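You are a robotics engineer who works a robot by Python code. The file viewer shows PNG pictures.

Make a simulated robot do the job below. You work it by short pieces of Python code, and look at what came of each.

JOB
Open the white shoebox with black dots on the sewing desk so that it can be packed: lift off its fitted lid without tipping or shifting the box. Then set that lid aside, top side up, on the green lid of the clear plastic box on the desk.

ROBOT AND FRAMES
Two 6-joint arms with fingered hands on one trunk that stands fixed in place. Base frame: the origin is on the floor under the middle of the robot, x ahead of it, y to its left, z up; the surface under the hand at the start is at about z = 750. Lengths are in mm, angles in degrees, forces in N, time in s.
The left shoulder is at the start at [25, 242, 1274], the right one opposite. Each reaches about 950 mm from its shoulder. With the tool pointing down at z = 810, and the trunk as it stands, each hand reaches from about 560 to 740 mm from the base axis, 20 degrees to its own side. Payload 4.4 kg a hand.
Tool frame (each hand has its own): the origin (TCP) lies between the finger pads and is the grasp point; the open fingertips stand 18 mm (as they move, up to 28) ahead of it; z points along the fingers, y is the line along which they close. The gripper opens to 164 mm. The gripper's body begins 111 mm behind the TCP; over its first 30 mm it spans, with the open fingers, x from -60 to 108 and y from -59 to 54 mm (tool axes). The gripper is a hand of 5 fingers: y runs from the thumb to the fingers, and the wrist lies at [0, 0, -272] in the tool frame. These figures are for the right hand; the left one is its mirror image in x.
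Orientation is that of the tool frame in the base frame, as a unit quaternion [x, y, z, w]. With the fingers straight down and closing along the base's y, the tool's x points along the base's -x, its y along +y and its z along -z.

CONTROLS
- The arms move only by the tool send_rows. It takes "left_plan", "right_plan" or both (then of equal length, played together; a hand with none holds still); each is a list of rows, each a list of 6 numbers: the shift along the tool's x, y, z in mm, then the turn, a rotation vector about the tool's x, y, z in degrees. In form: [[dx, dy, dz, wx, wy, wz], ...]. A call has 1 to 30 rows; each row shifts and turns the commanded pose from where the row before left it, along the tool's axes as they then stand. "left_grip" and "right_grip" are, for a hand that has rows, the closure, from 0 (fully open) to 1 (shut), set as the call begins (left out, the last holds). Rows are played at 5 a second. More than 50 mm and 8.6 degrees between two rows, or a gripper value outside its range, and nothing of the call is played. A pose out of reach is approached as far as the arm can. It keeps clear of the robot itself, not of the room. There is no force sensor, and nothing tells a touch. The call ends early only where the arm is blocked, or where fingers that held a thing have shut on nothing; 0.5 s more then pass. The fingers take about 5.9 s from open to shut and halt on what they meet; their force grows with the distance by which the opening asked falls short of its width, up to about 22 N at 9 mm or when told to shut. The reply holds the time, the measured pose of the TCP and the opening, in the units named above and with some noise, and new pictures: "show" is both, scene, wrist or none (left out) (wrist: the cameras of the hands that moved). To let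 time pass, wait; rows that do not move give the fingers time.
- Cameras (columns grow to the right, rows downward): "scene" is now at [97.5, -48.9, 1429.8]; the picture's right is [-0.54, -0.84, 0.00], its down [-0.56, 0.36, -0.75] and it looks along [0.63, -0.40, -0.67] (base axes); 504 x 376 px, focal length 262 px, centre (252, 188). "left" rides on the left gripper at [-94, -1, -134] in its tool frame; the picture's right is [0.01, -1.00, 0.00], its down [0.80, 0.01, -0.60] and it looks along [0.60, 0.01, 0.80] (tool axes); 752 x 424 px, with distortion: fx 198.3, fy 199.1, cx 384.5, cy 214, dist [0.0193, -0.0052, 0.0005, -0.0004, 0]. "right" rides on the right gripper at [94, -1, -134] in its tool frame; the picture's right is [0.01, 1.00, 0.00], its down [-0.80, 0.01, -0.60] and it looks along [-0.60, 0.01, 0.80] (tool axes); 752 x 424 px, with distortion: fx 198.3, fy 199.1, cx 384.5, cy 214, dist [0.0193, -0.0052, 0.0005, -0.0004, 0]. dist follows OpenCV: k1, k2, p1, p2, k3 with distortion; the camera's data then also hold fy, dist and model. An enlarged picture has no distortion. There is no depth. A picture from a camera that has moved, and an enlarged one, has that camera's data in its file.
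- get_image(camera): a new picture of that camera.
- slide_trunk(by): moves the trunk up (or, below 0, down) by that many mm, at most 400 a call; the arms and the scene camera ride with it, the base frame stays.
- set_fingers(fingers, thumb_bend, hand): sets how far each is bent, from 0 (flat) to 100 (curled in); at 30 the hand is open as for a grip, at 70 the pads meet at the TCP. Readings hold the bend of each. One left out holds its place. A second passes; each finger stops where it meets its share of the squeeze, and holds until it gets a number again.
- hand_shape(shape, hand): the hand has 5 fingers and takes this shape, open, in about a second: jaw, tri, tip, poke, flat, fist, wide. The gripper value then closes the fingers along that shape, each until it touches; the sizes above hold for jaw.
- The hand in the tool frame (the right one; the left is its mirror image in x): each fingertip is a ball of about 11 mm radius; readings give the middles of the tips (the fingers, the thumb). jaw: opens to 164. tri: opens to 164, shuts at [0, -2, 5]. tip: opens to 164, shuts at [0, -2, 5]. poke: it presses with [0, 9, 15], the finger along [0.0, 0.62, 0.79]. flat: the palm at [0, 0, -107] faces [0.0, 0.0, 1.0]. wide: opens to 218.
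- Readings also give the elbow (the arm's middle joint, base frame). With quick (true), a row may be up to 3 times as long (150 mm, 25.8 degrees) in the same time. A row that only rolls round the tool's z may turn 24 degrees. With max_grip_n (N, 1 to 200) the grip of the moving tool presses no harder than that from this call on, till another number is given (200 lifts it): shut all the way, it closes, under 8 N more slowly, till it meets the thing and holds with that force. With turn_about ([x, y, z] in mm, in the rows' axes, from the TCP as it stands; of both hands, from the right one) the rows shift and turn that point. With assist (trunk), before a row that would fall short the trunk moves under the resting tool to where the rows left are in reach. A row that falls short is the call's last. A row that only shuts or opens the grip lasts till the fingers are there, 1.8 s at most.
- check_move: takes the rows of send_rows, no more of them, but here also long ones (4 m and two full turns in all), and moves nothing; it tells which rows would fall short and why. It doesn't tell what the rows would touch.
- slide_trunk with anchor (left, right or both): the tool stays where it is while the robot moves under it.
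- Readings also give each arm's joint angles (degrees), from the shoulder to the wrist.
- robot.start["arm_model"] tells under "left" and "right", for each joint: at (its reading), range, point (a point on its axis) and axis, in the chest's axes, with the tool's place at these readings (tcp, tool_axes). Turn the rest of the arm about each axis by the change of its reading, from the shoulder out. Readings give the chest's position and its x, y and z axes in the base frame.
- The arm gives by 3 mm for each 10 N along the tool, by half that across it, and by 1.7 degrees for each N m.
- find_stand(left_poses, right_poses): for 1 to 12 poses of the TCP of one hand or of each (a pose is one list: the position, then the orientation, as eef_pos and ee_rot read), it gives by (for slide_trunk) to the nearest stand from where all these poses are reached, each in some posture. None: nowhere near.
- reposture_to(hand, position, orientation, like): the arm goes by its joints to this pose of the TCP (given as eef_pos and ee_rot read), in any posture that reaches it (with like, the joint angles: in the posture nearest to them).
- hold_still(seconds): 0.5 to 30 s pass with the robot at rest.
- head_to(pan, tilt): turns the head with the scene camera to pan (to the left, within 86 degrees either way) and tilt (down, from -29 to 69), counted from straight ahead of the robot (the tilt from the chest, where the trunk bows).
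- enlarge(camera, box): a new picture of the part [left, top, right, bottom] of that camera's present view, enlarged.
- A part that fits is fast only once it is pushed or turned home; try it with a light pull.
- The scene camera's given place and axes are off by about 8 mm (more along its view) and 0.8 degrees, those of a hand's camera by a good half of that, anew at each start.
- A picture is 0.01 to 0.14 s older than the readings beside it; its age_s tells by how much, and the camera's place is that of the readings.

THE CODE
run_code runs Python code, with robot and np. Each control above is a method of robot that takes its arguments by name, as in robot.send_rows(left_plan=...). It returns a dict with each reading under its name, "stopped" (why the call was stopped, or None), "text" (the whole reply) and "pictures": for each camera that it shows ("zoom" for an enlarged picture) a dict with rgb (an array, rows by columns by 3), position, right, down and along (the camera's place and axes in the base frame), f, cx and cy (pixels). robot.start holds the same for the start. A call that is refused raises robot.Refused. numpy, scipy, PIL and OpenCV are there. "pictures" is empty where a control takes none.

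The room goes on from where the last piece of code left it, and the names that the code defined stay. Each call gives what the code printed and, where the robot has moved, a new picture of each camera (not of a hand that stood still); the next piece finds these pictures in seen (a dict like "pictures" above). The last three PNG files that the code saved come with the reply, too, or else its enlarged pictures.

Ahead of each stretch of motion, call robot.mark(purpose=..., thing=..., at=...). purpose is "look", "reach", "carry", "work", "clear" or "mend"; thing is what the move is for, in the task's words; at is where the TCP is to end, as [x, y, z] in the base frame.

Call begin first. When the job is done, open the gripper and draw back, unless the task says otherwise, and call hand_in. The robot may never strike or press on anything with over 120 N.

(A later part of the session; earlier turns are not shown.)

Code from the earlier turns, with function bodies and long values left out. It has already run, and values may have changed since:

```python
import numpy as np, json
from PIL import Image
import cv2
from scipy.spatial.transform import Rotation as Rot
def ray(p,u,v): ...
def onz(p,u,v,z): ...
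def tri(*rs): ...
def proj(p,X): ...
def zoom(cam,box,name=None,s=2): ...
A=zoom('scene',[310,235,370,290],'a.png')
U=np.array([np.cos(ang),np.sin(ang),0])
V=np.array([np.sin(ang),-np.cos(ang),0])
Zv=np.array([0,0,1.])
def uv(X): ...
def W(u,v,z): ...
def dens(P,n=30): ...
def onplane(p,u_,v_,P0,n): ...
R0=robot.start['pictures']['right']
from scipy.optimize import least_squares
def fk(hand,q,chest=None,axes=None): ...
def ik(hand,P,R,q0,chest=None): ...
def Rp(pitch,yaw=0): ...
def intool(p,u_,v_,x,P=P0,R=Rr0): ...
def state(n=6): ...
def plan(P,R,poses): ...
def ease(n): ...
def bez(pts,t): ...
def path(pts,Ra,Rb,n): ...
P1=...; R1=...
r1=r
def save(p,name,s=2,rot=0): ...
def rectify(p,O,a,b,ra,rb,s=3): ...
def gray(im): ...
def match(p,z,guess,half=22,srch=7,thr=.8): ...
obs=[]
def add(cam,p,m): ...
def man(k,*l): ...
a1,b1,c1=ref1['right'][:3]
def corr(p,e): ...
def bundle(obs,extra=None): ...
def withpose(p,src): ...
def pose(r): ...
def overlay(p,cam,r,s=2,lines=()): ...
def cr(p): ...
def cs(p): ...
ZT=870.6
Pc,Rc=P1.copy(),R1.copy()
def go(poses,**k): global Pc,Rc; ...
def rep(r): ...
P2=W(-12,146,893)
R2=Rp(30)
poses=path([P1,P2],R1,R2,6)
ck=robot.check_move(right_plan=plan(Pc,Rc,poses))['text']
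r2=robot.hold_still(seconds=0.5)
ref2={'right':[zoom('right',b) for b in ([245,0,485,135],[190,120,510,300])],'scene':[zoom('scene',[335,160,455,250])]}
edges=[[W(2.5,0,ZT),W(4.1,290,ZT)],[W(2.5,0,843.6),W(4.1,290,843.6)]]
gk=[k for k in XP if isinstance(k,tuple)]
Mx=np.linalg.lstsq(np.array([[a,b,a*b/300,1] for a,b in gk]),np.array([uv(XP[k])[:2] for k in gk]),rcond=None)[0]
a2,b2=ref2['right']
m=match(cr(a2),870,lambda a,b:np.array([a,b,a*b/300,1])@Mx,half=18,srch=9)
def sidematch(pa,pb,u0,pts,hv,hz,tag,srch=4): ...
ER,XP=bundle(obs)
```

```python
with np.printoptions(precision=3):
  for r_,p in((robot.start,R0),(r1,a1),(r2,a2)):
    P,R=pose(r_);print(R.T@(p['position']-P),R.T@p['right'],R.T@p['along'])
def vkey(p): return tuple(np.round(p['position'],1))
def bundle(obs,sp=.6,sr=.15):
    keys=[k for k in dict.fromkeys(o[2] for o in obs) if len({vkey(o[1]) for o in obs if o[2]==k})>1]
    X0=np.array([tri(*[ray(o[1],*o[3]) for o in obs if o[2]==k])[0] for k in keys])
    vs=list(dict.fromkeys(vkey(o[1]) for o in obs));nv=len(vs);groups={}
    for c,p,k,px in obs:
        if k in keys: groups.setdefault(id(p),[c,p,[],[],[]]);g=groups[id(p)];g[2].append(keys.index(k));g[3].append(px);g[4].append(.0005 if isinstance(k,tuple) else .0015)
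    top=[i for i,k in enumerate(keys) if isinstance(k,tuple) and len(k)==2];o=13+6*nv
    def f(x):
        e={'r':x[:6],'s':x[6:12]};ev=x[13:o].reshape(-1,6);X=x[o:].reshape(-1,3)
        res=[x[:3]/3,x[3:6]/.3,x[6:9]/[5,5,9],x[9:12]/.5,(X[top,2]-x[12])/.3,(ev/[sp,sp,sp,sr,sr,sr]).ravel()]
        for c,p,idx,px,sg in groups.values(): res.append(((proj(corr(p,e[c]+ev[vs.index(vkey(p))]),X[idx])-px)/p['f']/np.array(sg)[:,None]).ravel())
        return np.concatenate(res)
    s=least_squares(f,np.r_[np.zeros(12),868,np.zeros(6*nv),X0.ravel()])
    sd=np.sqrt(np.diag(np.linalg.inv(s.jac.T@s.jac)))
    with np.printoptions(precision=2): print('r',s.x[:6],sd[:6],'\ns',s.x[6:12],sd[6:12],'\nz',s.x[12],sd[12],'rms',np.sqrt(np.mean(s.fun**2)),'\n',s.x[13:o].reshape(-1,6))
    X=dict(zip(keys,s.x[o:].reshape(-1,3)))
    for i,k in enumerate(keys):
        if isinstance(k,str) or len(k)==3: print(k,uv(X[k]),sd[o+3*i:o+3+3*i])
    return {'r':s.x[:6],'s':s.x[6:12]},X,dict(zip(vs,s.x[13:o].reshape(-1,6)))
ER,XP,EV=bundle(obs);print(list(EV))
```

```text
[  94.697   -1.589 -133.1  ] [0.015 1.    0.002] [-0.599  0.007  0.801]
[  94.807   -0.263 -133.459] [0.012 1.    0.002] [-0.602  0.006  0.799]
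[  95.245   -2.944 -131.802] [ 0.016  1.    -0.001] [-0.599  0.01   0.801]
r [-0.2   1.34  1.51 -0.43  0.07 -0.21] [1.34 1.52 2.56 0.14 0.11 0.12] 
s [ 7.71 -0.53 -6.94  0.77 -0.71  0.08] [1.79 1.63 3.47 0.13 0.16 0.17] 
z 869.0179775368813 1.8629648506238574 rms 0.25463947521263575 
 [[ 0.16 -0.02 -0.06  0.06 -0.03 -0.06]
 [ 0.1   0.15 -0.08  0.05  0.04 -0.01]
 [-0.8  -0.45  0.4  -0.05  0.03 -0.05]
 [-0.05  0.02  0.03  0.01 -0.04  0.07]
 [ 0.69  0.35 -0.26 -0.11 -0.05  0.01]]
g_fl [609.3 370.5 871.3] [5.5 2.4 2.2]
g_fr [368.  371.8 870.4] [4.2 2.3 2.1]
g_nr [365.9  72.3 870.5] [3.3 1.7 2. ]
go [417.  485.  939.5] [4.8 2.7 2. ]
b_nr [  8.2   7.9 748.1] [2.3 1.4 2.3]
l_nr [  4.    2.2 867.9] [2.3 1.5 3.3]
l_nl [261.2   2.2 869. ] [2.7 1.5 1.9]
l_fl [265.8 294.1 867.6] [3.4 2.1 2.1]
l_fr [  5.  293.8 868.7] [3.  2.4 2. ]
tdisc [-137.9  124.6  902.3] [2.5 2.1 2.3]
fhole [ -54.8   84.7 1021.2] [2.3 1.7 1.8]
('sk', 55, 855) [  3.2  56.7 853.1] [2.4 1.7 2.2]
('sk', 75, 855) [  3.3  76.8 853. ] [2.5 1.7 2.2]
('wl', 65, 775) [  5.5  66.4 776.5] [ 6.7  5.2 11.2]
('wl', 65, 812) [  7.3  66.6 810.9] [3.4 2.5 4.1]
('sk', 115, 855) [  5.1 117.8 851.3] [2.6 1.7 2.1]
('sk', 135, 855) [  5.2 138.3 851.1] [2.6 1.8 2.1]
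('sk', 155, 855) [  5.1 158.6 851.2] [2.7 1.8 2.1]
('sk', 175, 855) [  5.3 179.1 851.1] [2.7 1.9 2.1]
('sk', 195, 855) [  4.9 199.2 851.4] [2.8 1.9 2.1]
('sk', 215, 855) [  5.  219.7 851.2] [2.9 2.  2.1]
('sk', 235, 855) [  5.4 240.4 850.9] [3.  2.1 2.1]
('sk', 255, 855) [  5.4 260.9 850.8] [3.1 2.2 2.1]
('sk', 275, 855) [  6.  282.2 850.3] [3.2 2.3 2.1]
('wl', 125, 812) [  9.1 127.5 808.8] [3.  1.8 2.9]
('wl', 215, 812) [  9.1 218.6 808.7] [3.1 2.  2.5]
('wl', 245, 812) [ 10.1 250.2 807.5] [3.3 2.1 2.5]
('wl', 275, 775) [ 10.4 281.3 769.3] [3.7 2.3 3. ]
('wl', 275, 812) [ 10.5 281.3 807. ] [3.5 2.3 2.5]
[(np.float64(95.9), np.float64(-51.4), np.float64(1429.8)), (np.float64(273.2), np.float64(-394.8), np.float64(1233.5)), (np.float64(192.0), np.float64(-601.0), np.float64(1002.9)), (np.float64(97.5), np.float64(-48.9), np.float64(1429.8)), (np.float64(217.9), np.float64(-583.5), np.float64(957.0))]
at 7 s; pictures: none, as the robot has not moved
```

```python
g=robot.get_image(camera='right')['pictures']['right']
with np.printoptions(precision=3):
    print(g['position'],seen['right']['position'] if 'right' in seen else None,a2['position'])
    for (P,R),p in(((P1,R1),a1),((P2,R2),a2),((P2,R2),g)): print(R.T@(p['position']-P),R.T@p['right'],R.T@p['along'])
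print(r2['text'])
def cv_(p,c): return corr(p,ER[c]+EV.get(vkey(p),0))
zt=869
print('top edge',[uv(onz(cv_(p,'r'),x/2,y/2,zt)) for p,x,y in[(a2,750,10),(a2,776,830),(b2,837,10),(b2,861,767)]])
for p,x,y in[(a2,515,10),(a2,597,830),(b2,702,10),(b2,781,724)]: print('skirt',uv(onplane(cv_(p,'r'),x/2,y/2,W(4.5,0,0),U)))
T=zoom('right',[265,165,385,233]);Image.fromarray(overlay(T,'r',r2)).save('a.png')
T2=zoom('right',[340,120,460,188]);Image.fromarray(overlay(T2,'r',r2)).save('b.png')
T3=zoom('scene',[335,185,419,248]);Image.fromarray(overlay(T3,'s',r2)).save('c.png')
```

```text
[ 217.9 -583.5  957. ] [ 217.9 -583.5  957. ] [ 217.9 -583.5  957. ]
[  94.28    -0.749 -133.562] [0.016 1.    0.002] [-0.599  0.008  0.801]
[  94.608   -2.452 -132.247] [0.016 1.    0.003] [-0.595  0.007  0.803]
[  94.608   -2.452 -132.247] [0.016 1.    0.003] [-0.595  0.007  0.803]
clock: 7.0
left_eef_pos: [289.5, 336.9, 950.8]
left_ee_rot: [0.0, 1.0, 0.0, -0.001]
left_gripper_width: 163.9
left_shape: jaw
left_bend: [30.0, 30.0]
left_fingertips: [[-42.7, 93.2, 6.1], [-14.4, 92.8, 6.9], [14.2, 93.3, 5.9], [42.6, 93.4, 5.8], [0.0, -96.8, 2.9]]
left_joint angles: [3.1, 59.5, 0.0, 141.5, -108.3, 114.8, -41.1]
left_elbow: [71.0, 546.1, 1095.3]
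right_eef_pos: [366.8, -569.9, 893.0]
right_ee_rot: [0.334, 0.8, 0.46, 0.191]
right_gripper_width: 60.7
right_shape: fingers
right_bend: [74.0, 47.0]
right_fingertips: [[43.1, 1.6, 0.8], [14.3, 1.6, 1.5], [-14.5, 1.6, 1.1], [-44.3, 1.6, 0.8], [0.1, -60.0, 3.7]]
right_joint angles: [-27.3, 75.2, 0.0, 74.7, -24.8, 60.2, 71.5]
right_elbow: [-45.3, -582.7, 1190.6]
trunk travel left (down, up): [-526.0, 216.0]
chest position: [6.6, -1.7, 1273.3]
chest axes: [[0.9999, 0.0, -0.0165], [0.0, 1.0, 0.0015], [0.0165, -0.0015, 0.9999]]
head pan, tilt: [-32.5, 41.7]
top edge [array([  1.9,  27.7, 869. ]), array([  2.6,  96.6, 869. ]), array([  2.8,  88.2, 869. ]), array([  5.1, 293.2, 869. ])]
skirt [  4.5  25.4 839.8]
skirt [  4.5 101.6 838.9]
skirt [  4.5  92.3 839.7]
skirt [  4.5 292.3 840.8]
at 7 s; pictures: a.png, b.png, c.png
```

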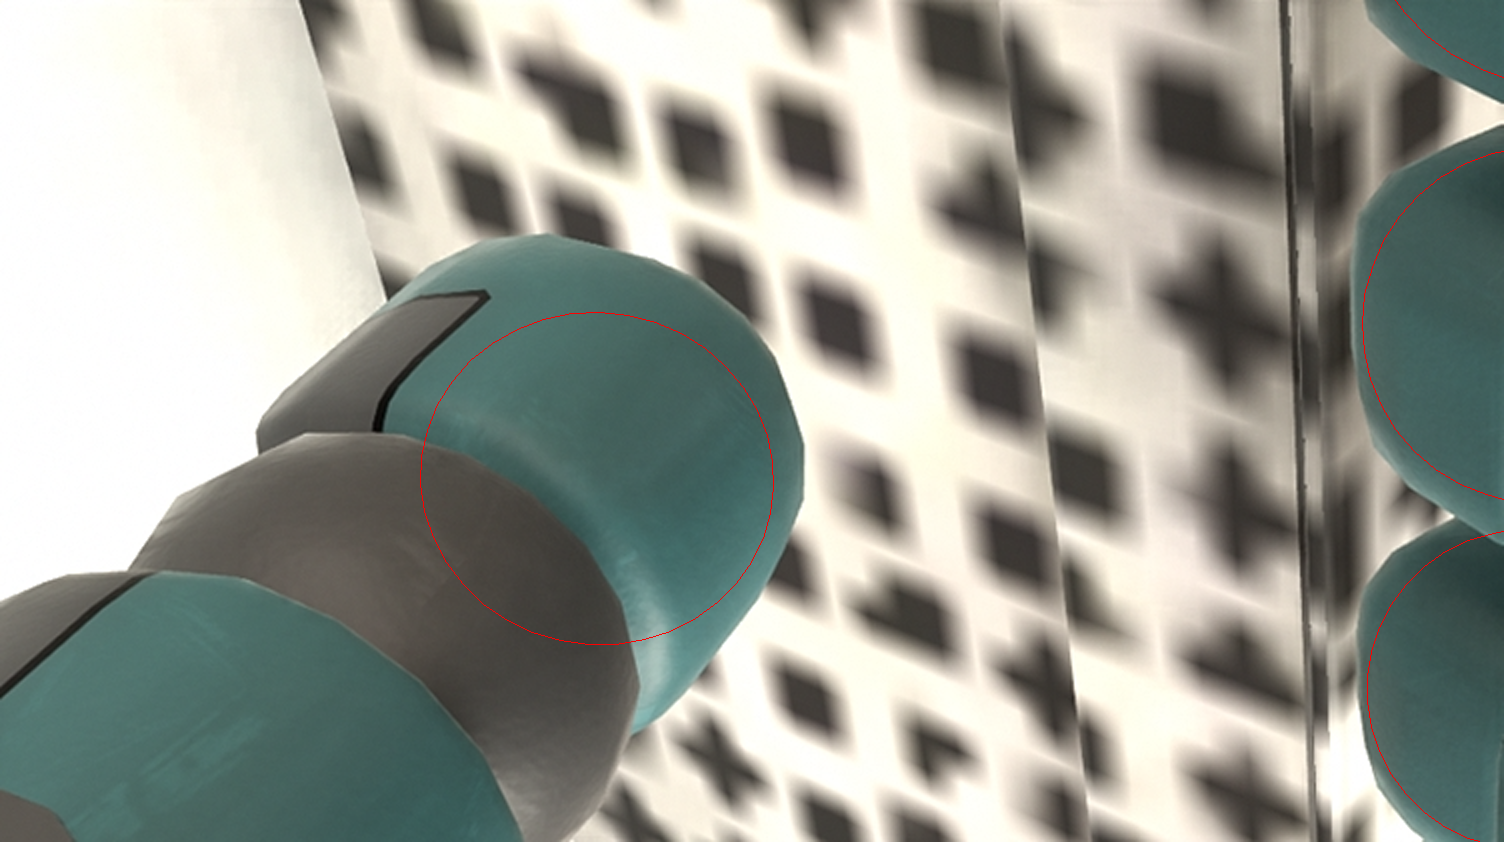

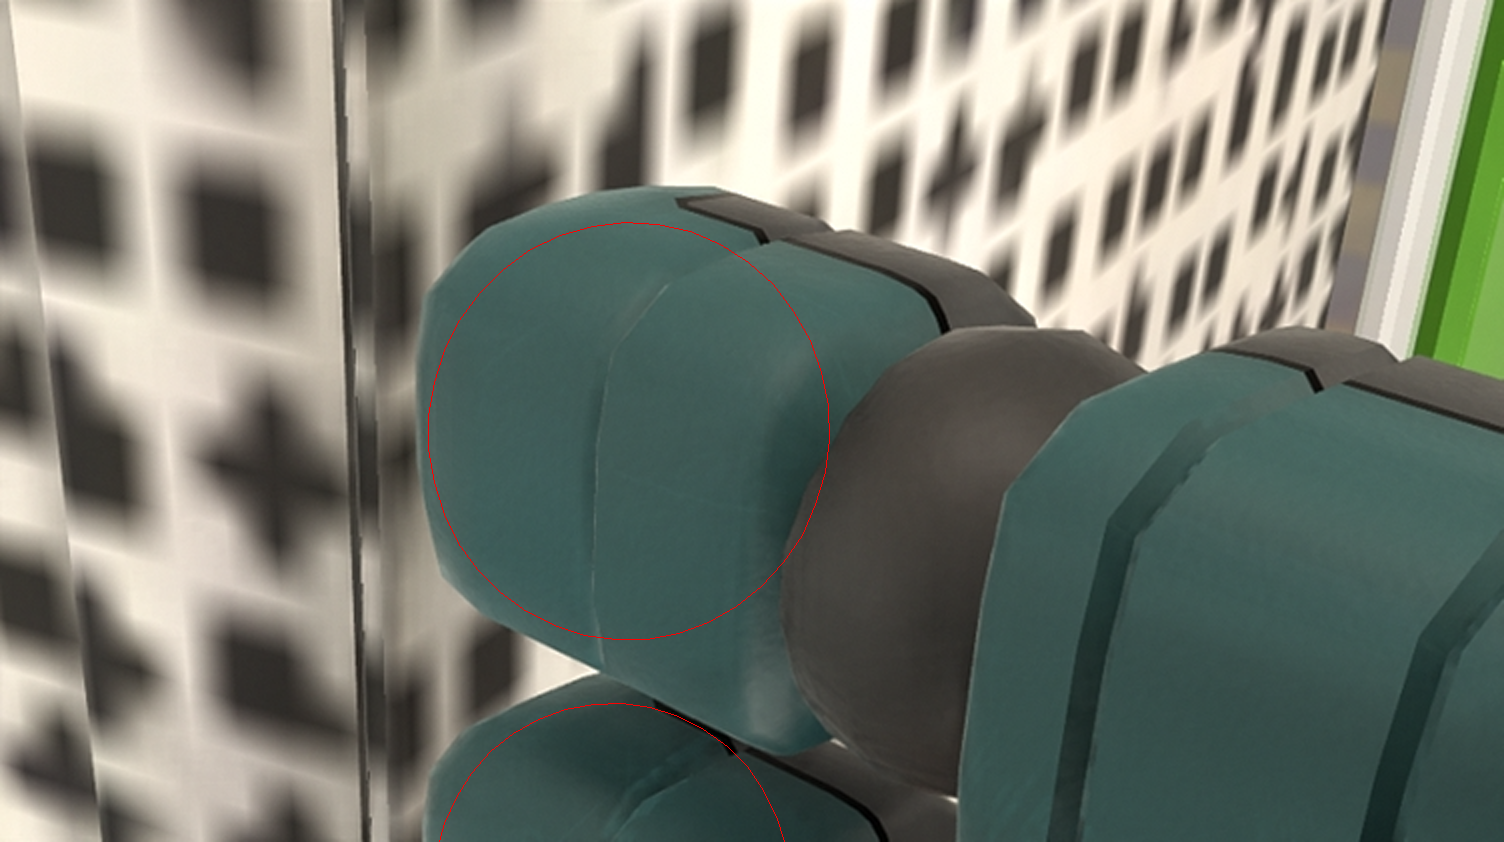

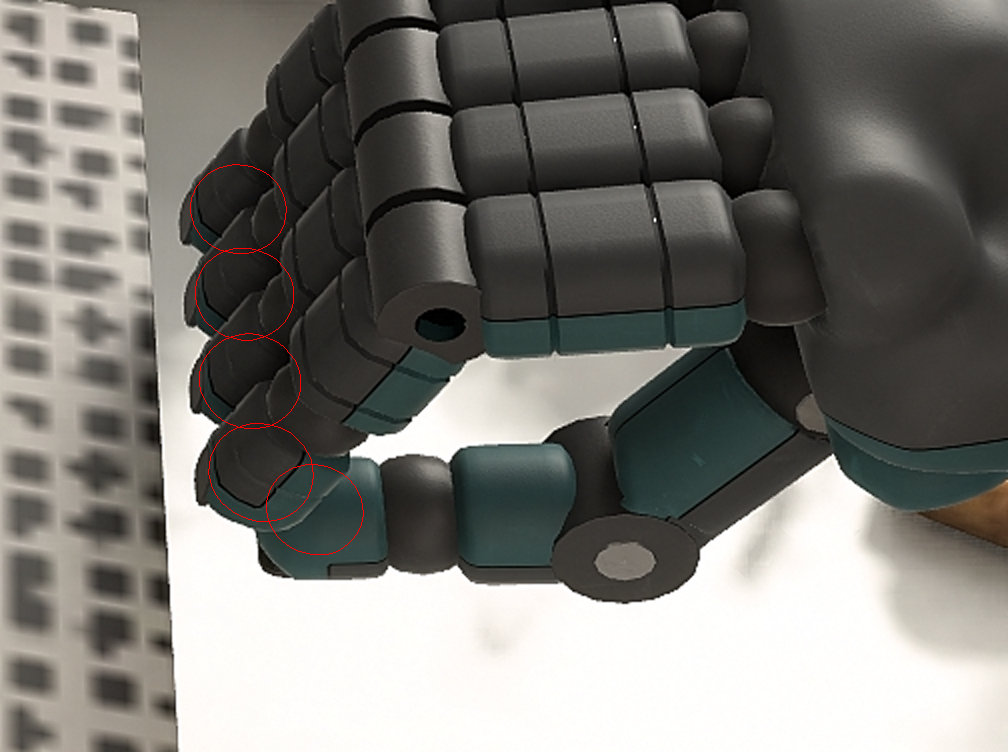

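```python
robot.mark(purpose='reach',thing='lid of the white shoebox with black dots',at=W(24,148,884).round(1).tolist())
r=robot.set_fingers(fingers=80,thumb_bend=47,hand='right');rep(r)
```

```text
stopped None t 8.1 tcp [-12.2 146.1 893. ] cmd [-12. 146. 893.] rot err [ 0.2  0.3 -0. ] width 52.8 bend [79.0, 47.0]
 tips tool [[43.3, -9.6, -8.9], [14.4, -9.3, -9.1], [-13.7, -10.6, -8.3], [-43.1, -10.3, -8.5], [-0.2, -60.3, 4.1]] 
 tips uvz [[-24.9, 102.8, 889.3], [-24.8, 131.7, 889.6], [-24.6, 159.8, 888.0], [-24.5, 189.2, 888.3], [-39.0, 146.3, 838.8]] 
 q [-27.3, 75.2, 0.0, 74.7, -24.8, 60.2, 71.5]
at 8 s; pictures: scene, right
```

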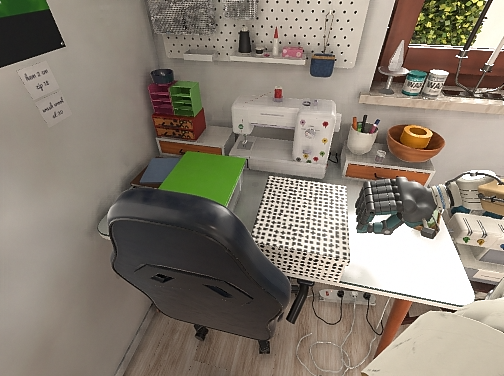

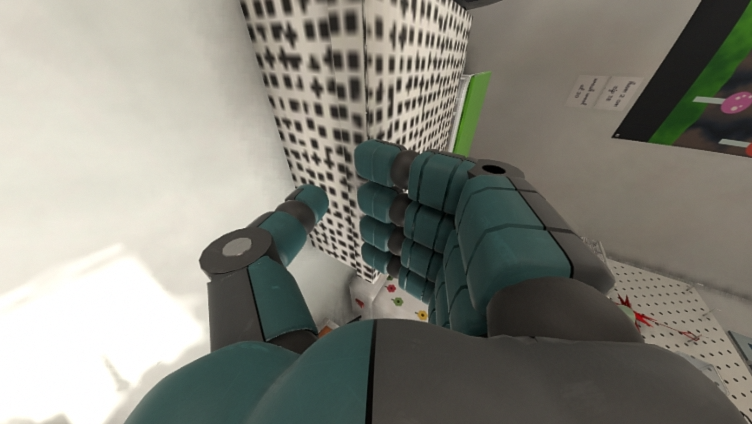

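```python
YAW=0.5;U0=3.8
Rg=Rp(33.5,YAW);th=np.array([0,-60.2,3.9]);fg=np.array([0,-10,-8.7])
Pg=W(U0-9.7,148,830.9)-Rg@th
print('grasp tcp',uv(Pg),'fingers',uv(Pg+Rg@fg))
P3=Pg-4.5*U+2.5*Zv
robot.mark(purpose='reach',thing='lid of the white shoebox with black dots',at=P3.round(1).tolist())
r3=go(path([Pc,P3],Pc is None or Rc,Rg,6))
zt,zb=869,841
edges=[[W(2.4,2,zt),W(5.2,293,zt)],[W(2.4,2,zb),W(5.2,293,zb)]]
ref3={'right':[zoom('right',b) for b in ([245,0,485,135],[260,125,460,238],[280,200,440,290])],'scene':[zoom('scene',[315,180,399,243])]}
Image.fromarray(overlay(ref3['right'][1],'r',r3,lines=edges)).save('a.png')
Image.fromarray(overlay(ref3['scene'][0],'s',r3,lines=edges)).save('b.png')
Image.fromarray(overlay(ref3['right'][0],'r',r3,lines=edges)).save('c.png')
P,R=pose(r3);print(R.T@(ref3['right'][0]['position']-P))
```

```text
grasp tcp [ 24.1 147.7 883.3] fingers [ 11.3 147.8 879.7]
stopped None t 9.7 tcp [ 19.8 147.9 886.6] cmd [ 19.6 147.7 885.8] rot err [ 0.1 -0.   0.3] width 52.5 bend [80.0, 47.0]
 tips tool [[43.2, -10.0, -9.7], [14.1, -10.3, -9.9], [-13.3, -10.5, -10.6], [-42.6, -9.7, -11.0], [-0.2, -60.3, 4.1]] 
 tips uvz [[5.9, 104.8, 883.8], [5.8, 133.9, 883.5], [5.3, 161.3, 883.7], [5.5, 190.6, 884.4], [-10.1, 148.1, 834.1]] 
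 q [-24.5, 74.7, 0.0, 79.2, -32.8, 55.2, 79.4]
[  96.1   -1.8 -132.7]
at 10 s; pictures: scene, right, a.png, b.png, c.png
```

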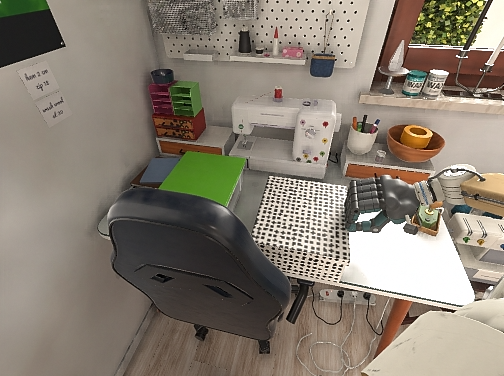

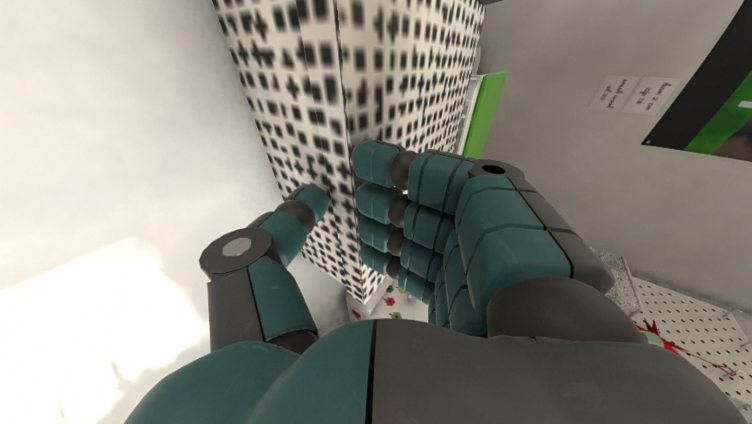

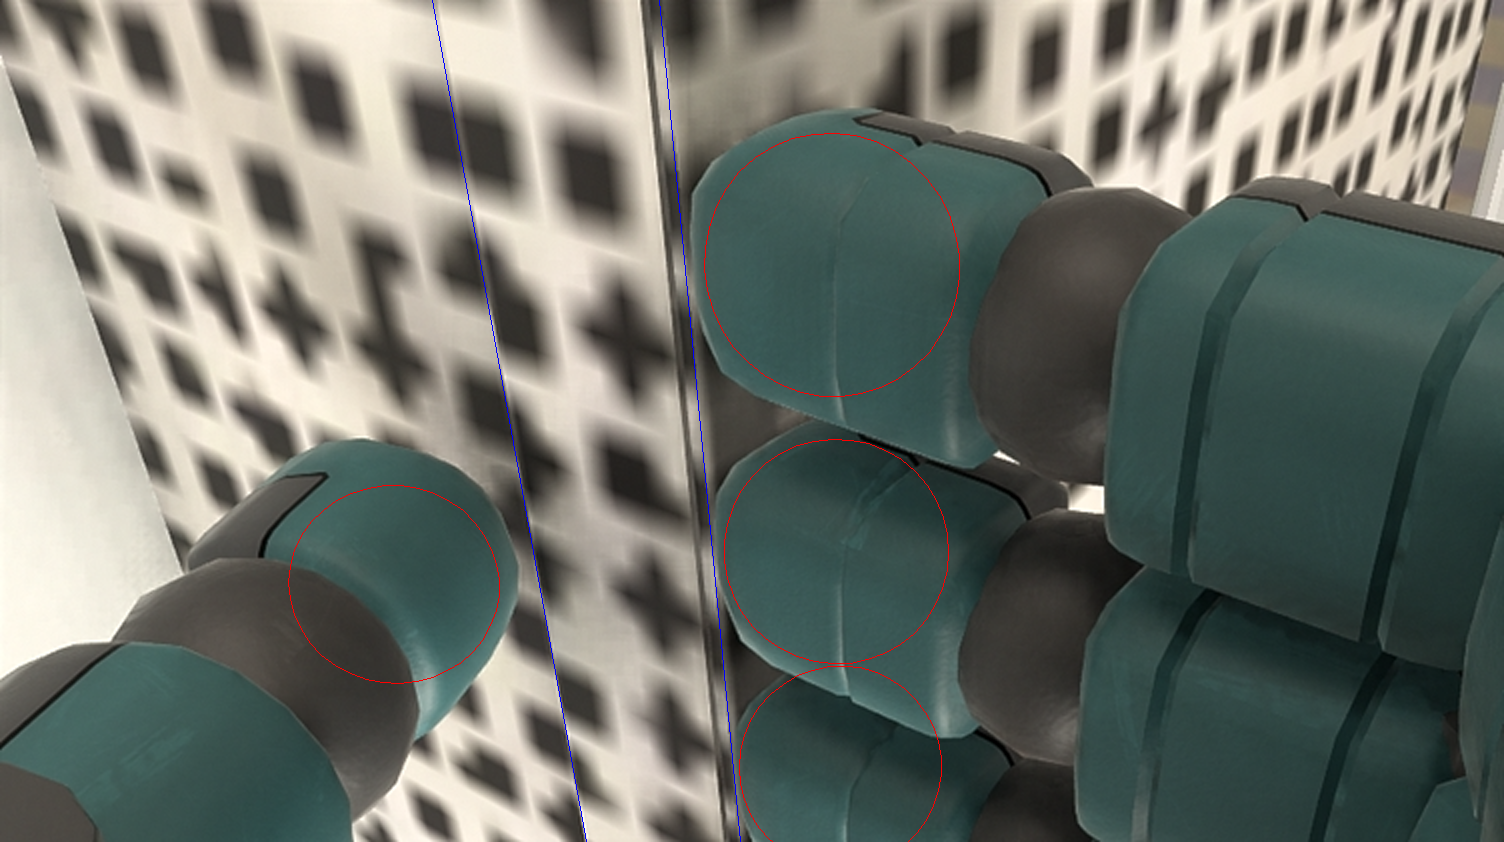

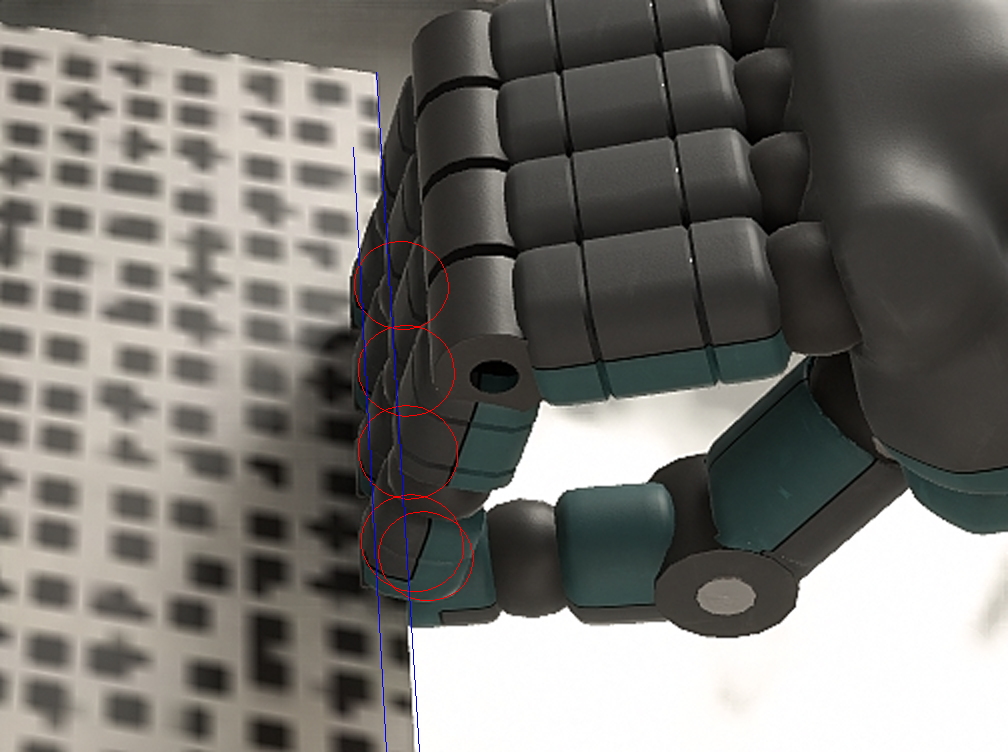

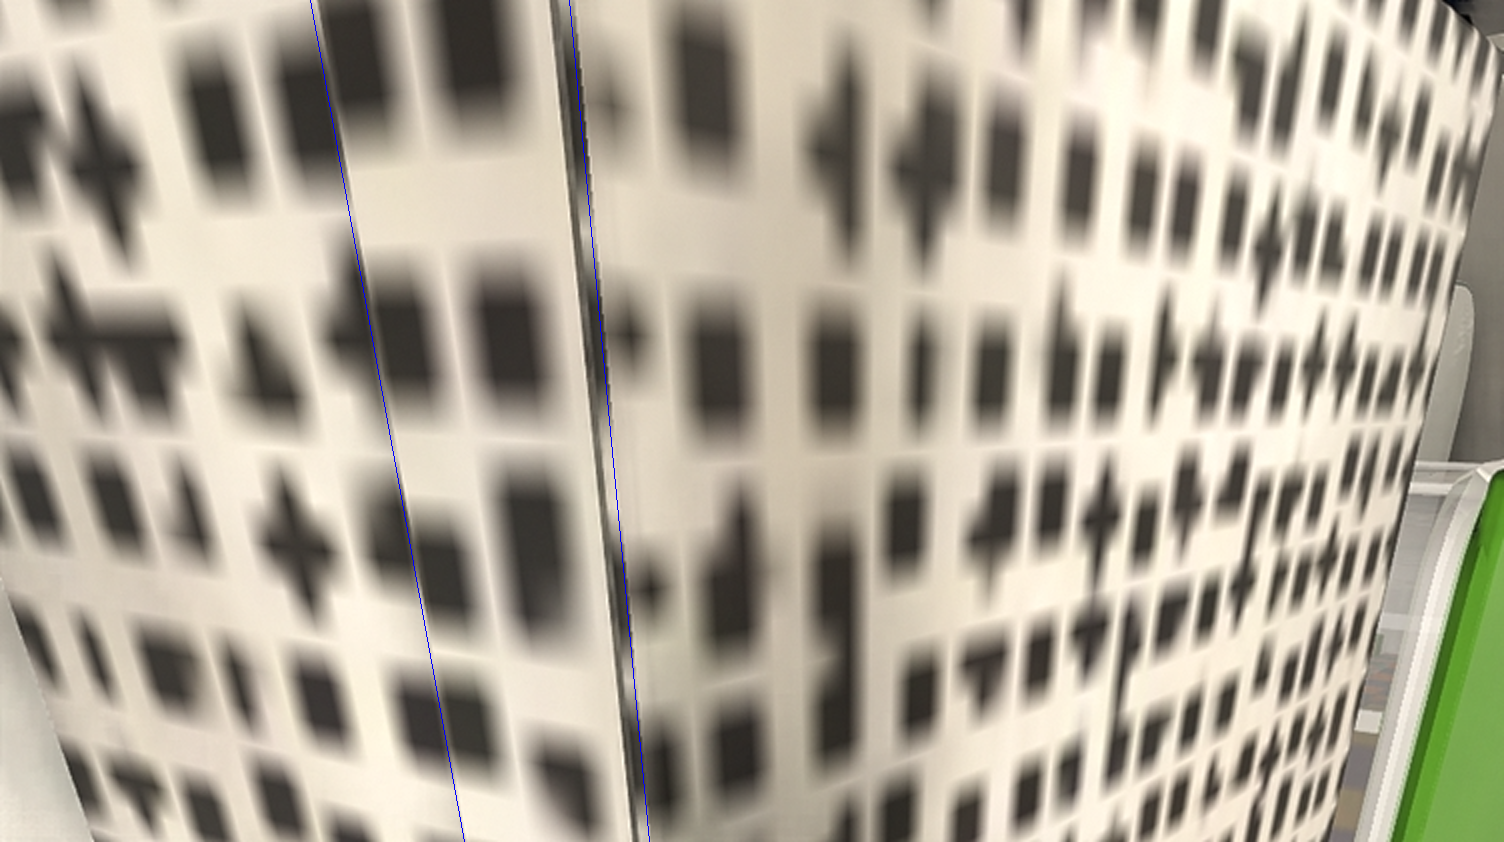

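```python
before=zoom('scene',[285,228,369,291])
Rg=Rp(34.5,YAW)
Pg=(P3+Rc@th)+4.6*U-3.0*Zv-Rg@th
robot.mark(purpose='reach',thing='lid of the white shoebox with black dots',at=Pg.round(1).tolist())
r4=go(path([Pc,Pg],Rc,Rg,2))
def shift(a,b,box):
    x0,y0,x1,y1=box;ga,gb=gray(a['rgb']),gray(b['rgb']);s=14
    c=cv2.matchTemplate(gb[y0-s:y1+s,x0-s:x1+s],ga[y0:y1,x0:x1],cv2.TM_CCOEFF_NORMED);_,m,_,(i,j)=cv2.minMaxLoc(c)
    if not(0<i<2*s and 0<j<2*s): return None
    di=.5*(c[j,i-1]-c[j,i+1])/(c[j,i-1]-2*m+c[j,i+1]);dj=.5*(c[j-1,i]-c[j+1,i])/(c[j-1,i]-2*m+c[j+1,i])
    return round(float(i+di-s),2),round(float(j+dj-s),2),round(float(m),2)
now=zoom('scene',[285,228,369,291]);print('lid',shift(before,now,(60,20,340,100)),'box',shift(before,now,(100,205,300,255)))
t4=zoom('right',[260,125,460,238]);Image.fromarray(overlay(t4,'r',r4,lines=edges)).save('a.png')
r5=robot.set_fingers(fingers=80.8,thumb_bend=52,hand='right');rep(r5)
now=zoom('scene',[285,228,369,291]);print('lid',shift(before,now,(60,20,340,100)),'box',shift(before,now,(100,205,300,255)))
t5=zoom('right',[260,125,460,238]);Image.fromarray(overlay(t5,'r',r5,lines=edges)).save('b.png')
save(np.hstack([before['rgb'],now['rgb']]),'c.png')
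```

```text
stopped None t 11.1 tcp [ 25.6 148.8 882. ] cmd [ 25.1 147.7 882.2] rot err [-0.2 -0.   0.2] width 52.9 bend [80.0, 47.0]
 tips tool [[42.7, -9.4, -10.8], [13.4, -10.4, -10.0], [-13.4, -10.2, -10.2], [-43.1, -10.4, -10.9], [-0.2, -60.3, 4.1]] 
 tips uvz [[11.1, 106.2, 880.5], [11.4, 135.5, 879.1], [11.5, 162.3, 879.3], [11.0, 192.0, 879.4], [-5.0, 149.1, 829.9]] 
 q [-23.6, 74.0, 0.0, 79.7, -35.1, 54.6, 81.1]
lid (-1.09, -0.02, 1.0) box (-0.11, -0.02, 1.0)
stopped None t 12.1 tcp [ 24.7 148.9 882. ] cmd [ 25.1 147.7 882.2] rot err [-0.1 -0.   0.2] width 48.9 bend [80.0, 50.0]
 tips tool [[43.1, -10.8, -11.1], [13.9, -10.0, -10.5], [-14.1, -10.4, -9.6], [-44.0, -9.3, -10.1], [-0.2, -55.4, 2.7]] 
 tips uvz [[9.2, 105.9, 879.5], [10.3, 135.1, 879.7], [11.0, 163.1, 878.8], [11.4, 193.0, 879.9], [-4.4, 149.2, 834.8]] 
 q [-23.6, 74.1, 0.0, 79.7, -35.1, 54.7, 81.1]
lid (-3.33, -1.19, 1.0) box (-3.3, -0.56, 0.99)
at 12 s; pictures: scene, right, a.png, b.png
```

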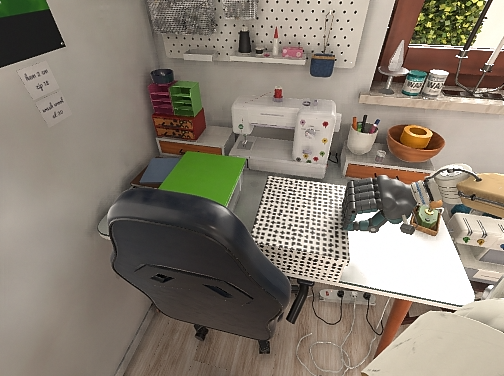

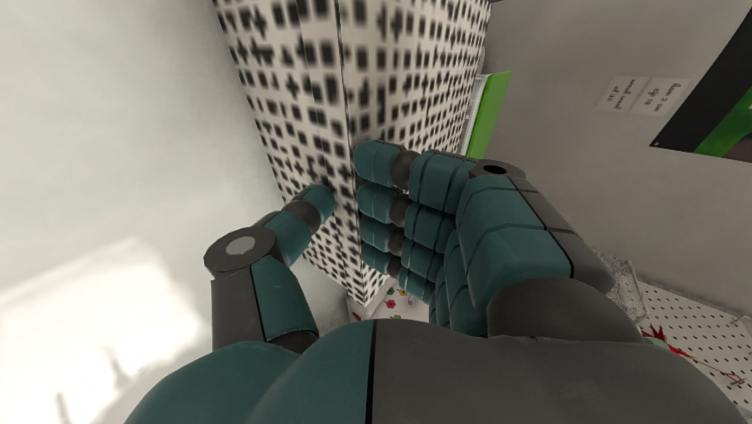

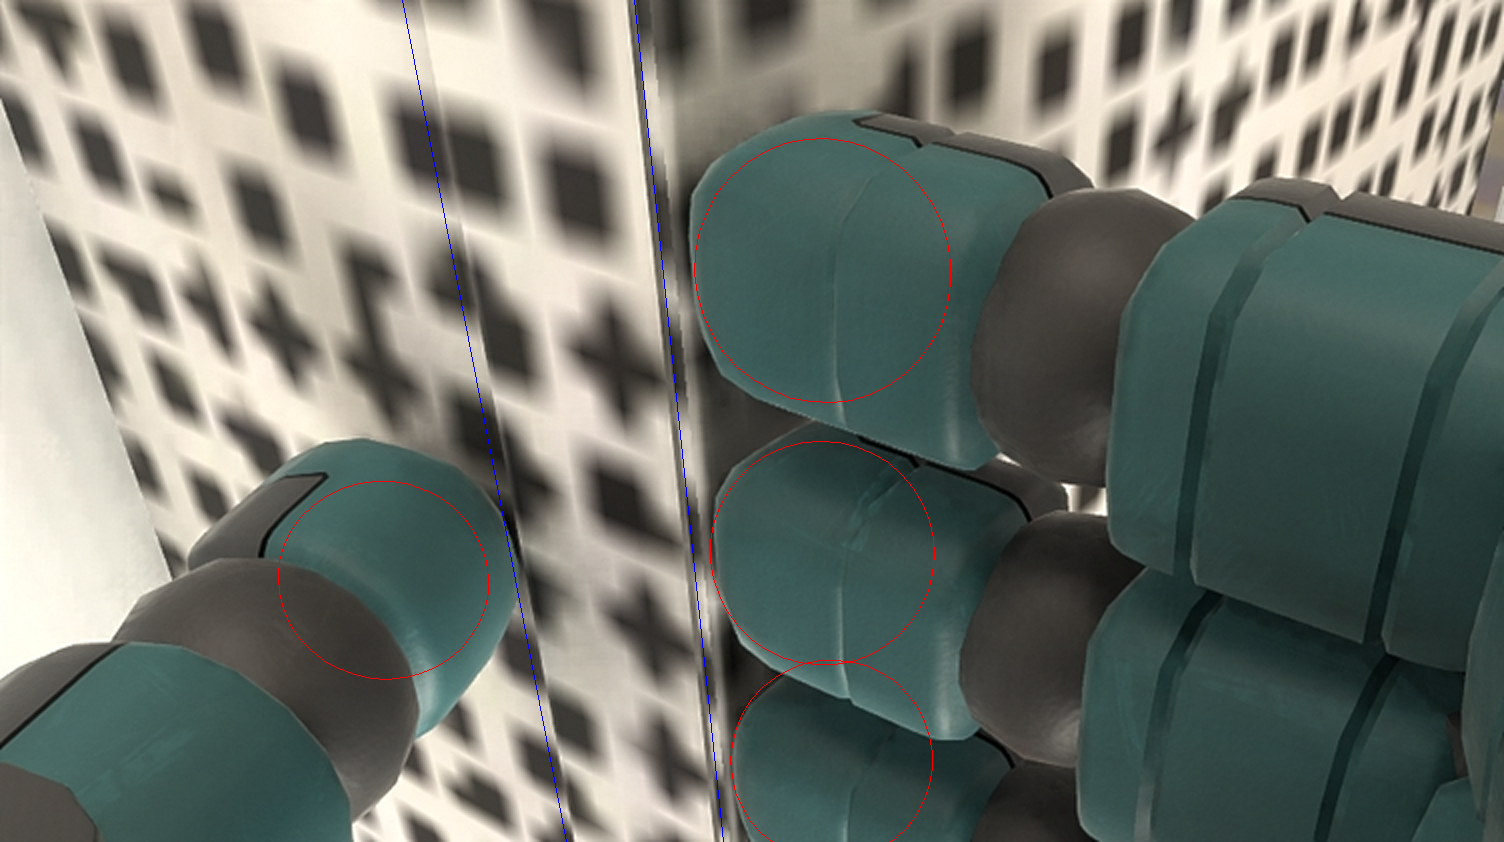

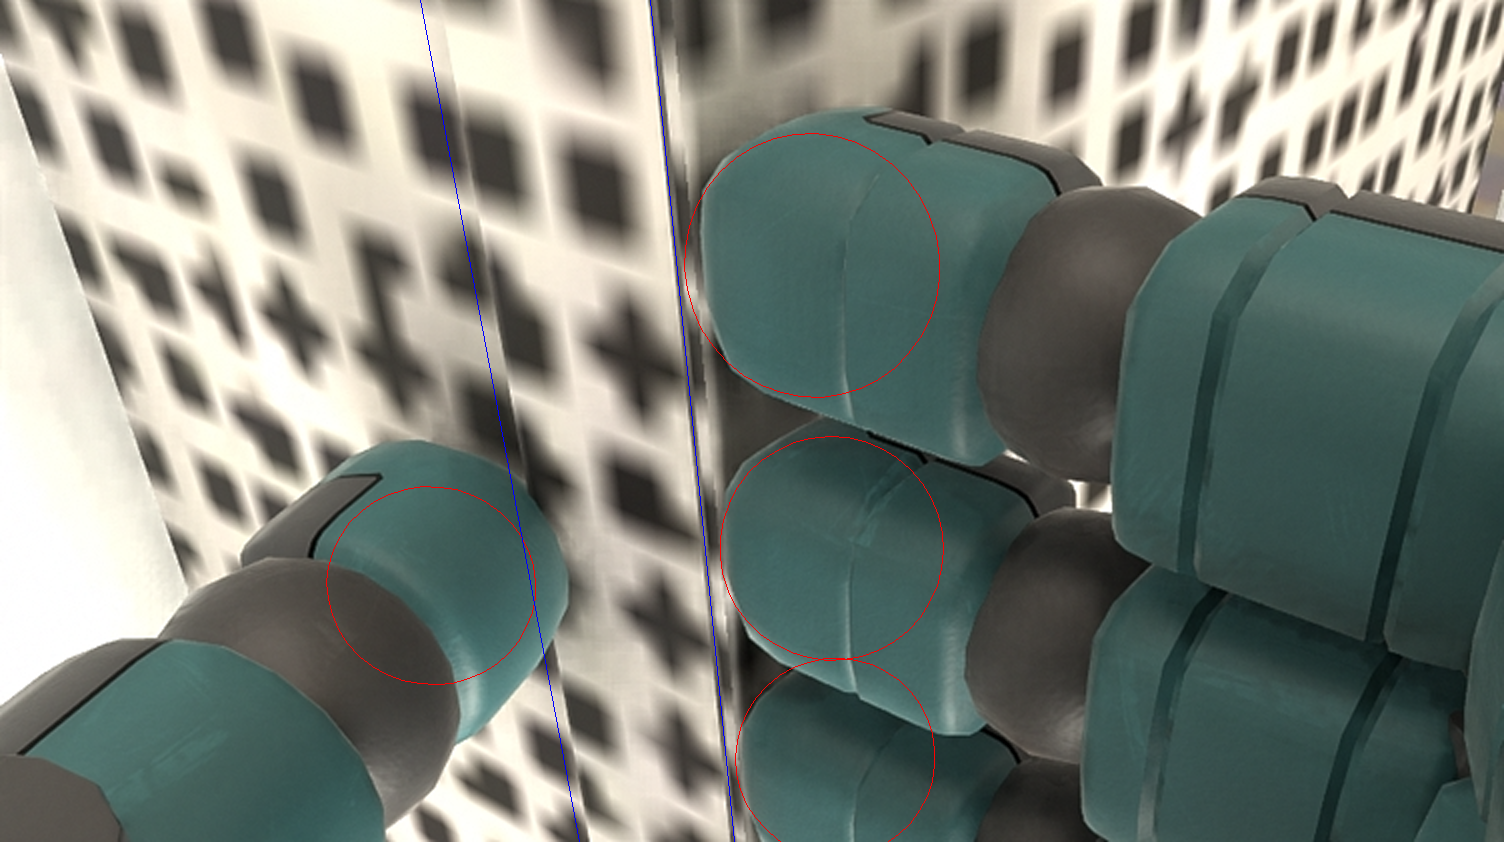

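```python
full0=zoom('scene',[235,170,385,290])
robot.mark(purpose='work',thing='lid of the white shoebox with black dots',at=(Pg+12*Zv).round(1).tolist())
r6=go(path([Pc,Pg+12*Zv],Rc,Rg,5))
now=zoom('scene',[285,228,369,291]);print('lid',shift(before,now,(60,20,340,100)),'box',shift(before,now,(100,205,300,255)))
t6=zoom('right',[260,125,460,238]);Image.fromarray(overlay(t6,'r',r6,lines=edges)).save('d.png')
full1=zoom('scene',[235,170,385,290])
save(np.hstack([full0['rgb'],full1['rgb']]),'e.png')
save(np.hstack([before['rgb'],now['rgb']]),'f.png')
```

```text
stopped None t 13.6 tcp [ 25.3 149.  893.8] cmd [ 25.1 147.7 894.2] rot err [-0.1 -0.   0.2] width 46.9 bend [80.0, 51.0]
 tips tool [[43.6, -10.8, -10.3], [13.8, -10.3, -11.1], [-13.9, -10.6, -10.2], [-43.0, -10.9, -10.8], [0.1, -54.8, 2.8]] 
 tips uvz [[10.5, 105.5, 890.8], [10.3, 135.3, 891.6], [11.0, 163.0, 890.8], [10.6, 192.1, 890.8], [-3.3, 149.0, 847.0]] 
 q [-25.0, 76.4, 0.0, 80.8, -32.3, 53.9, 80.6]
lid (6.8, 1.52, 0.71) box (5.14, 2.3, 0.72)
at 14 s; pictures: scene, right, d.png
```

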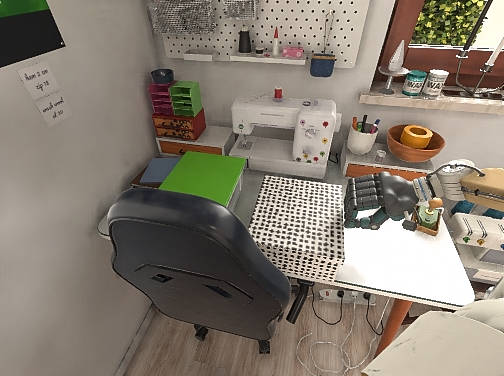

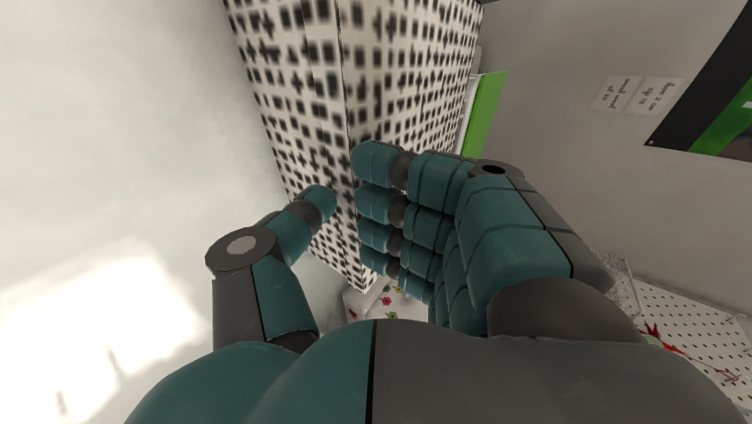

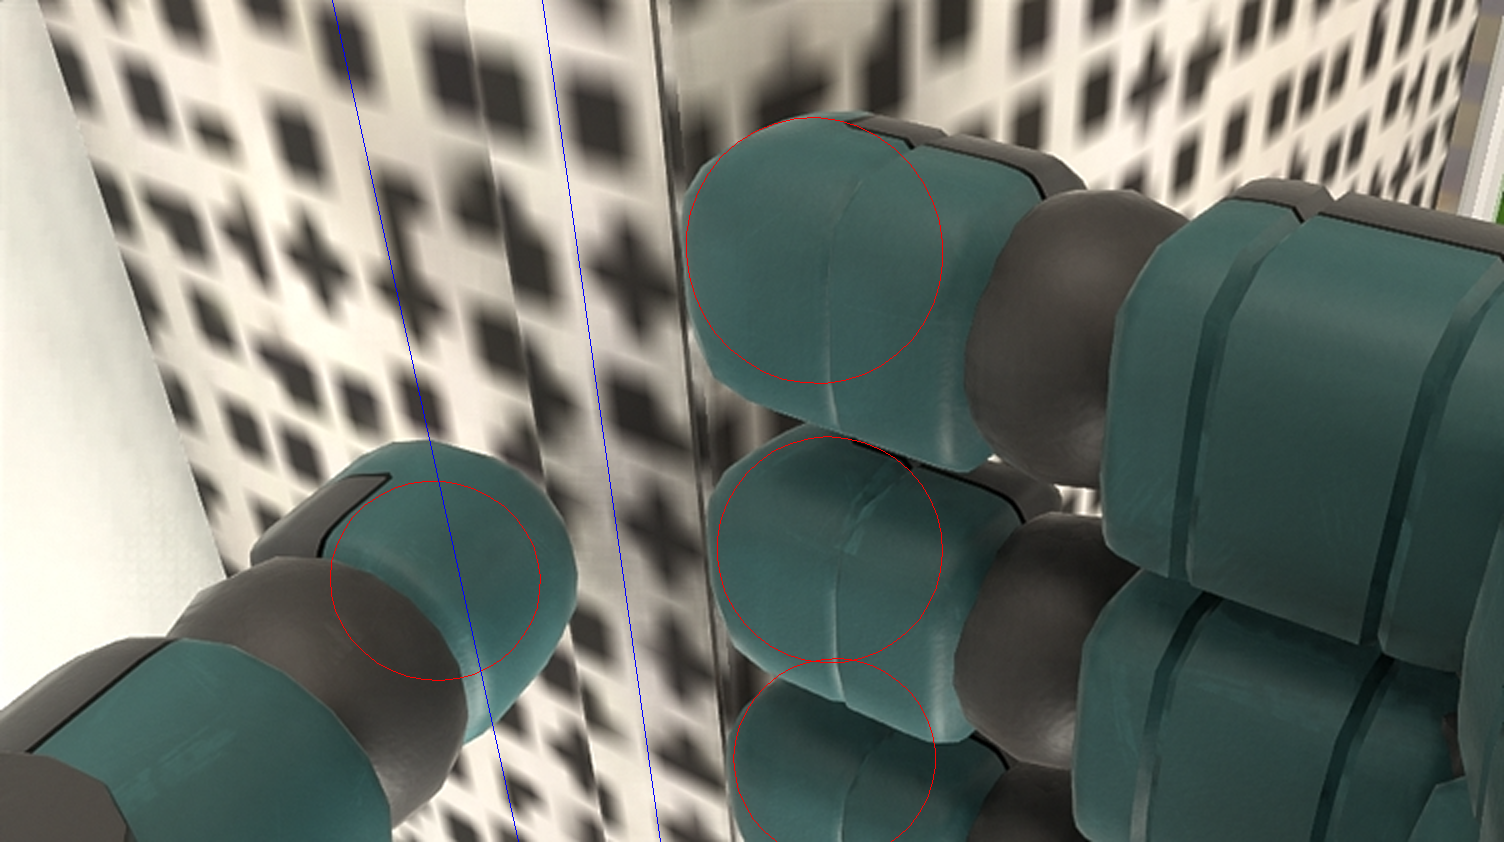

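```python
save(np.vstack([full0['rgb'],full1['rgb']]),'e.png')
save(np.vstack([before['rgb'],now['rgb']]),'f.png')
a6=zoom('right',[215,0,515,170],'g.png')
```

```text
at 14 s; pictures: e.png, f.png, g.png
```

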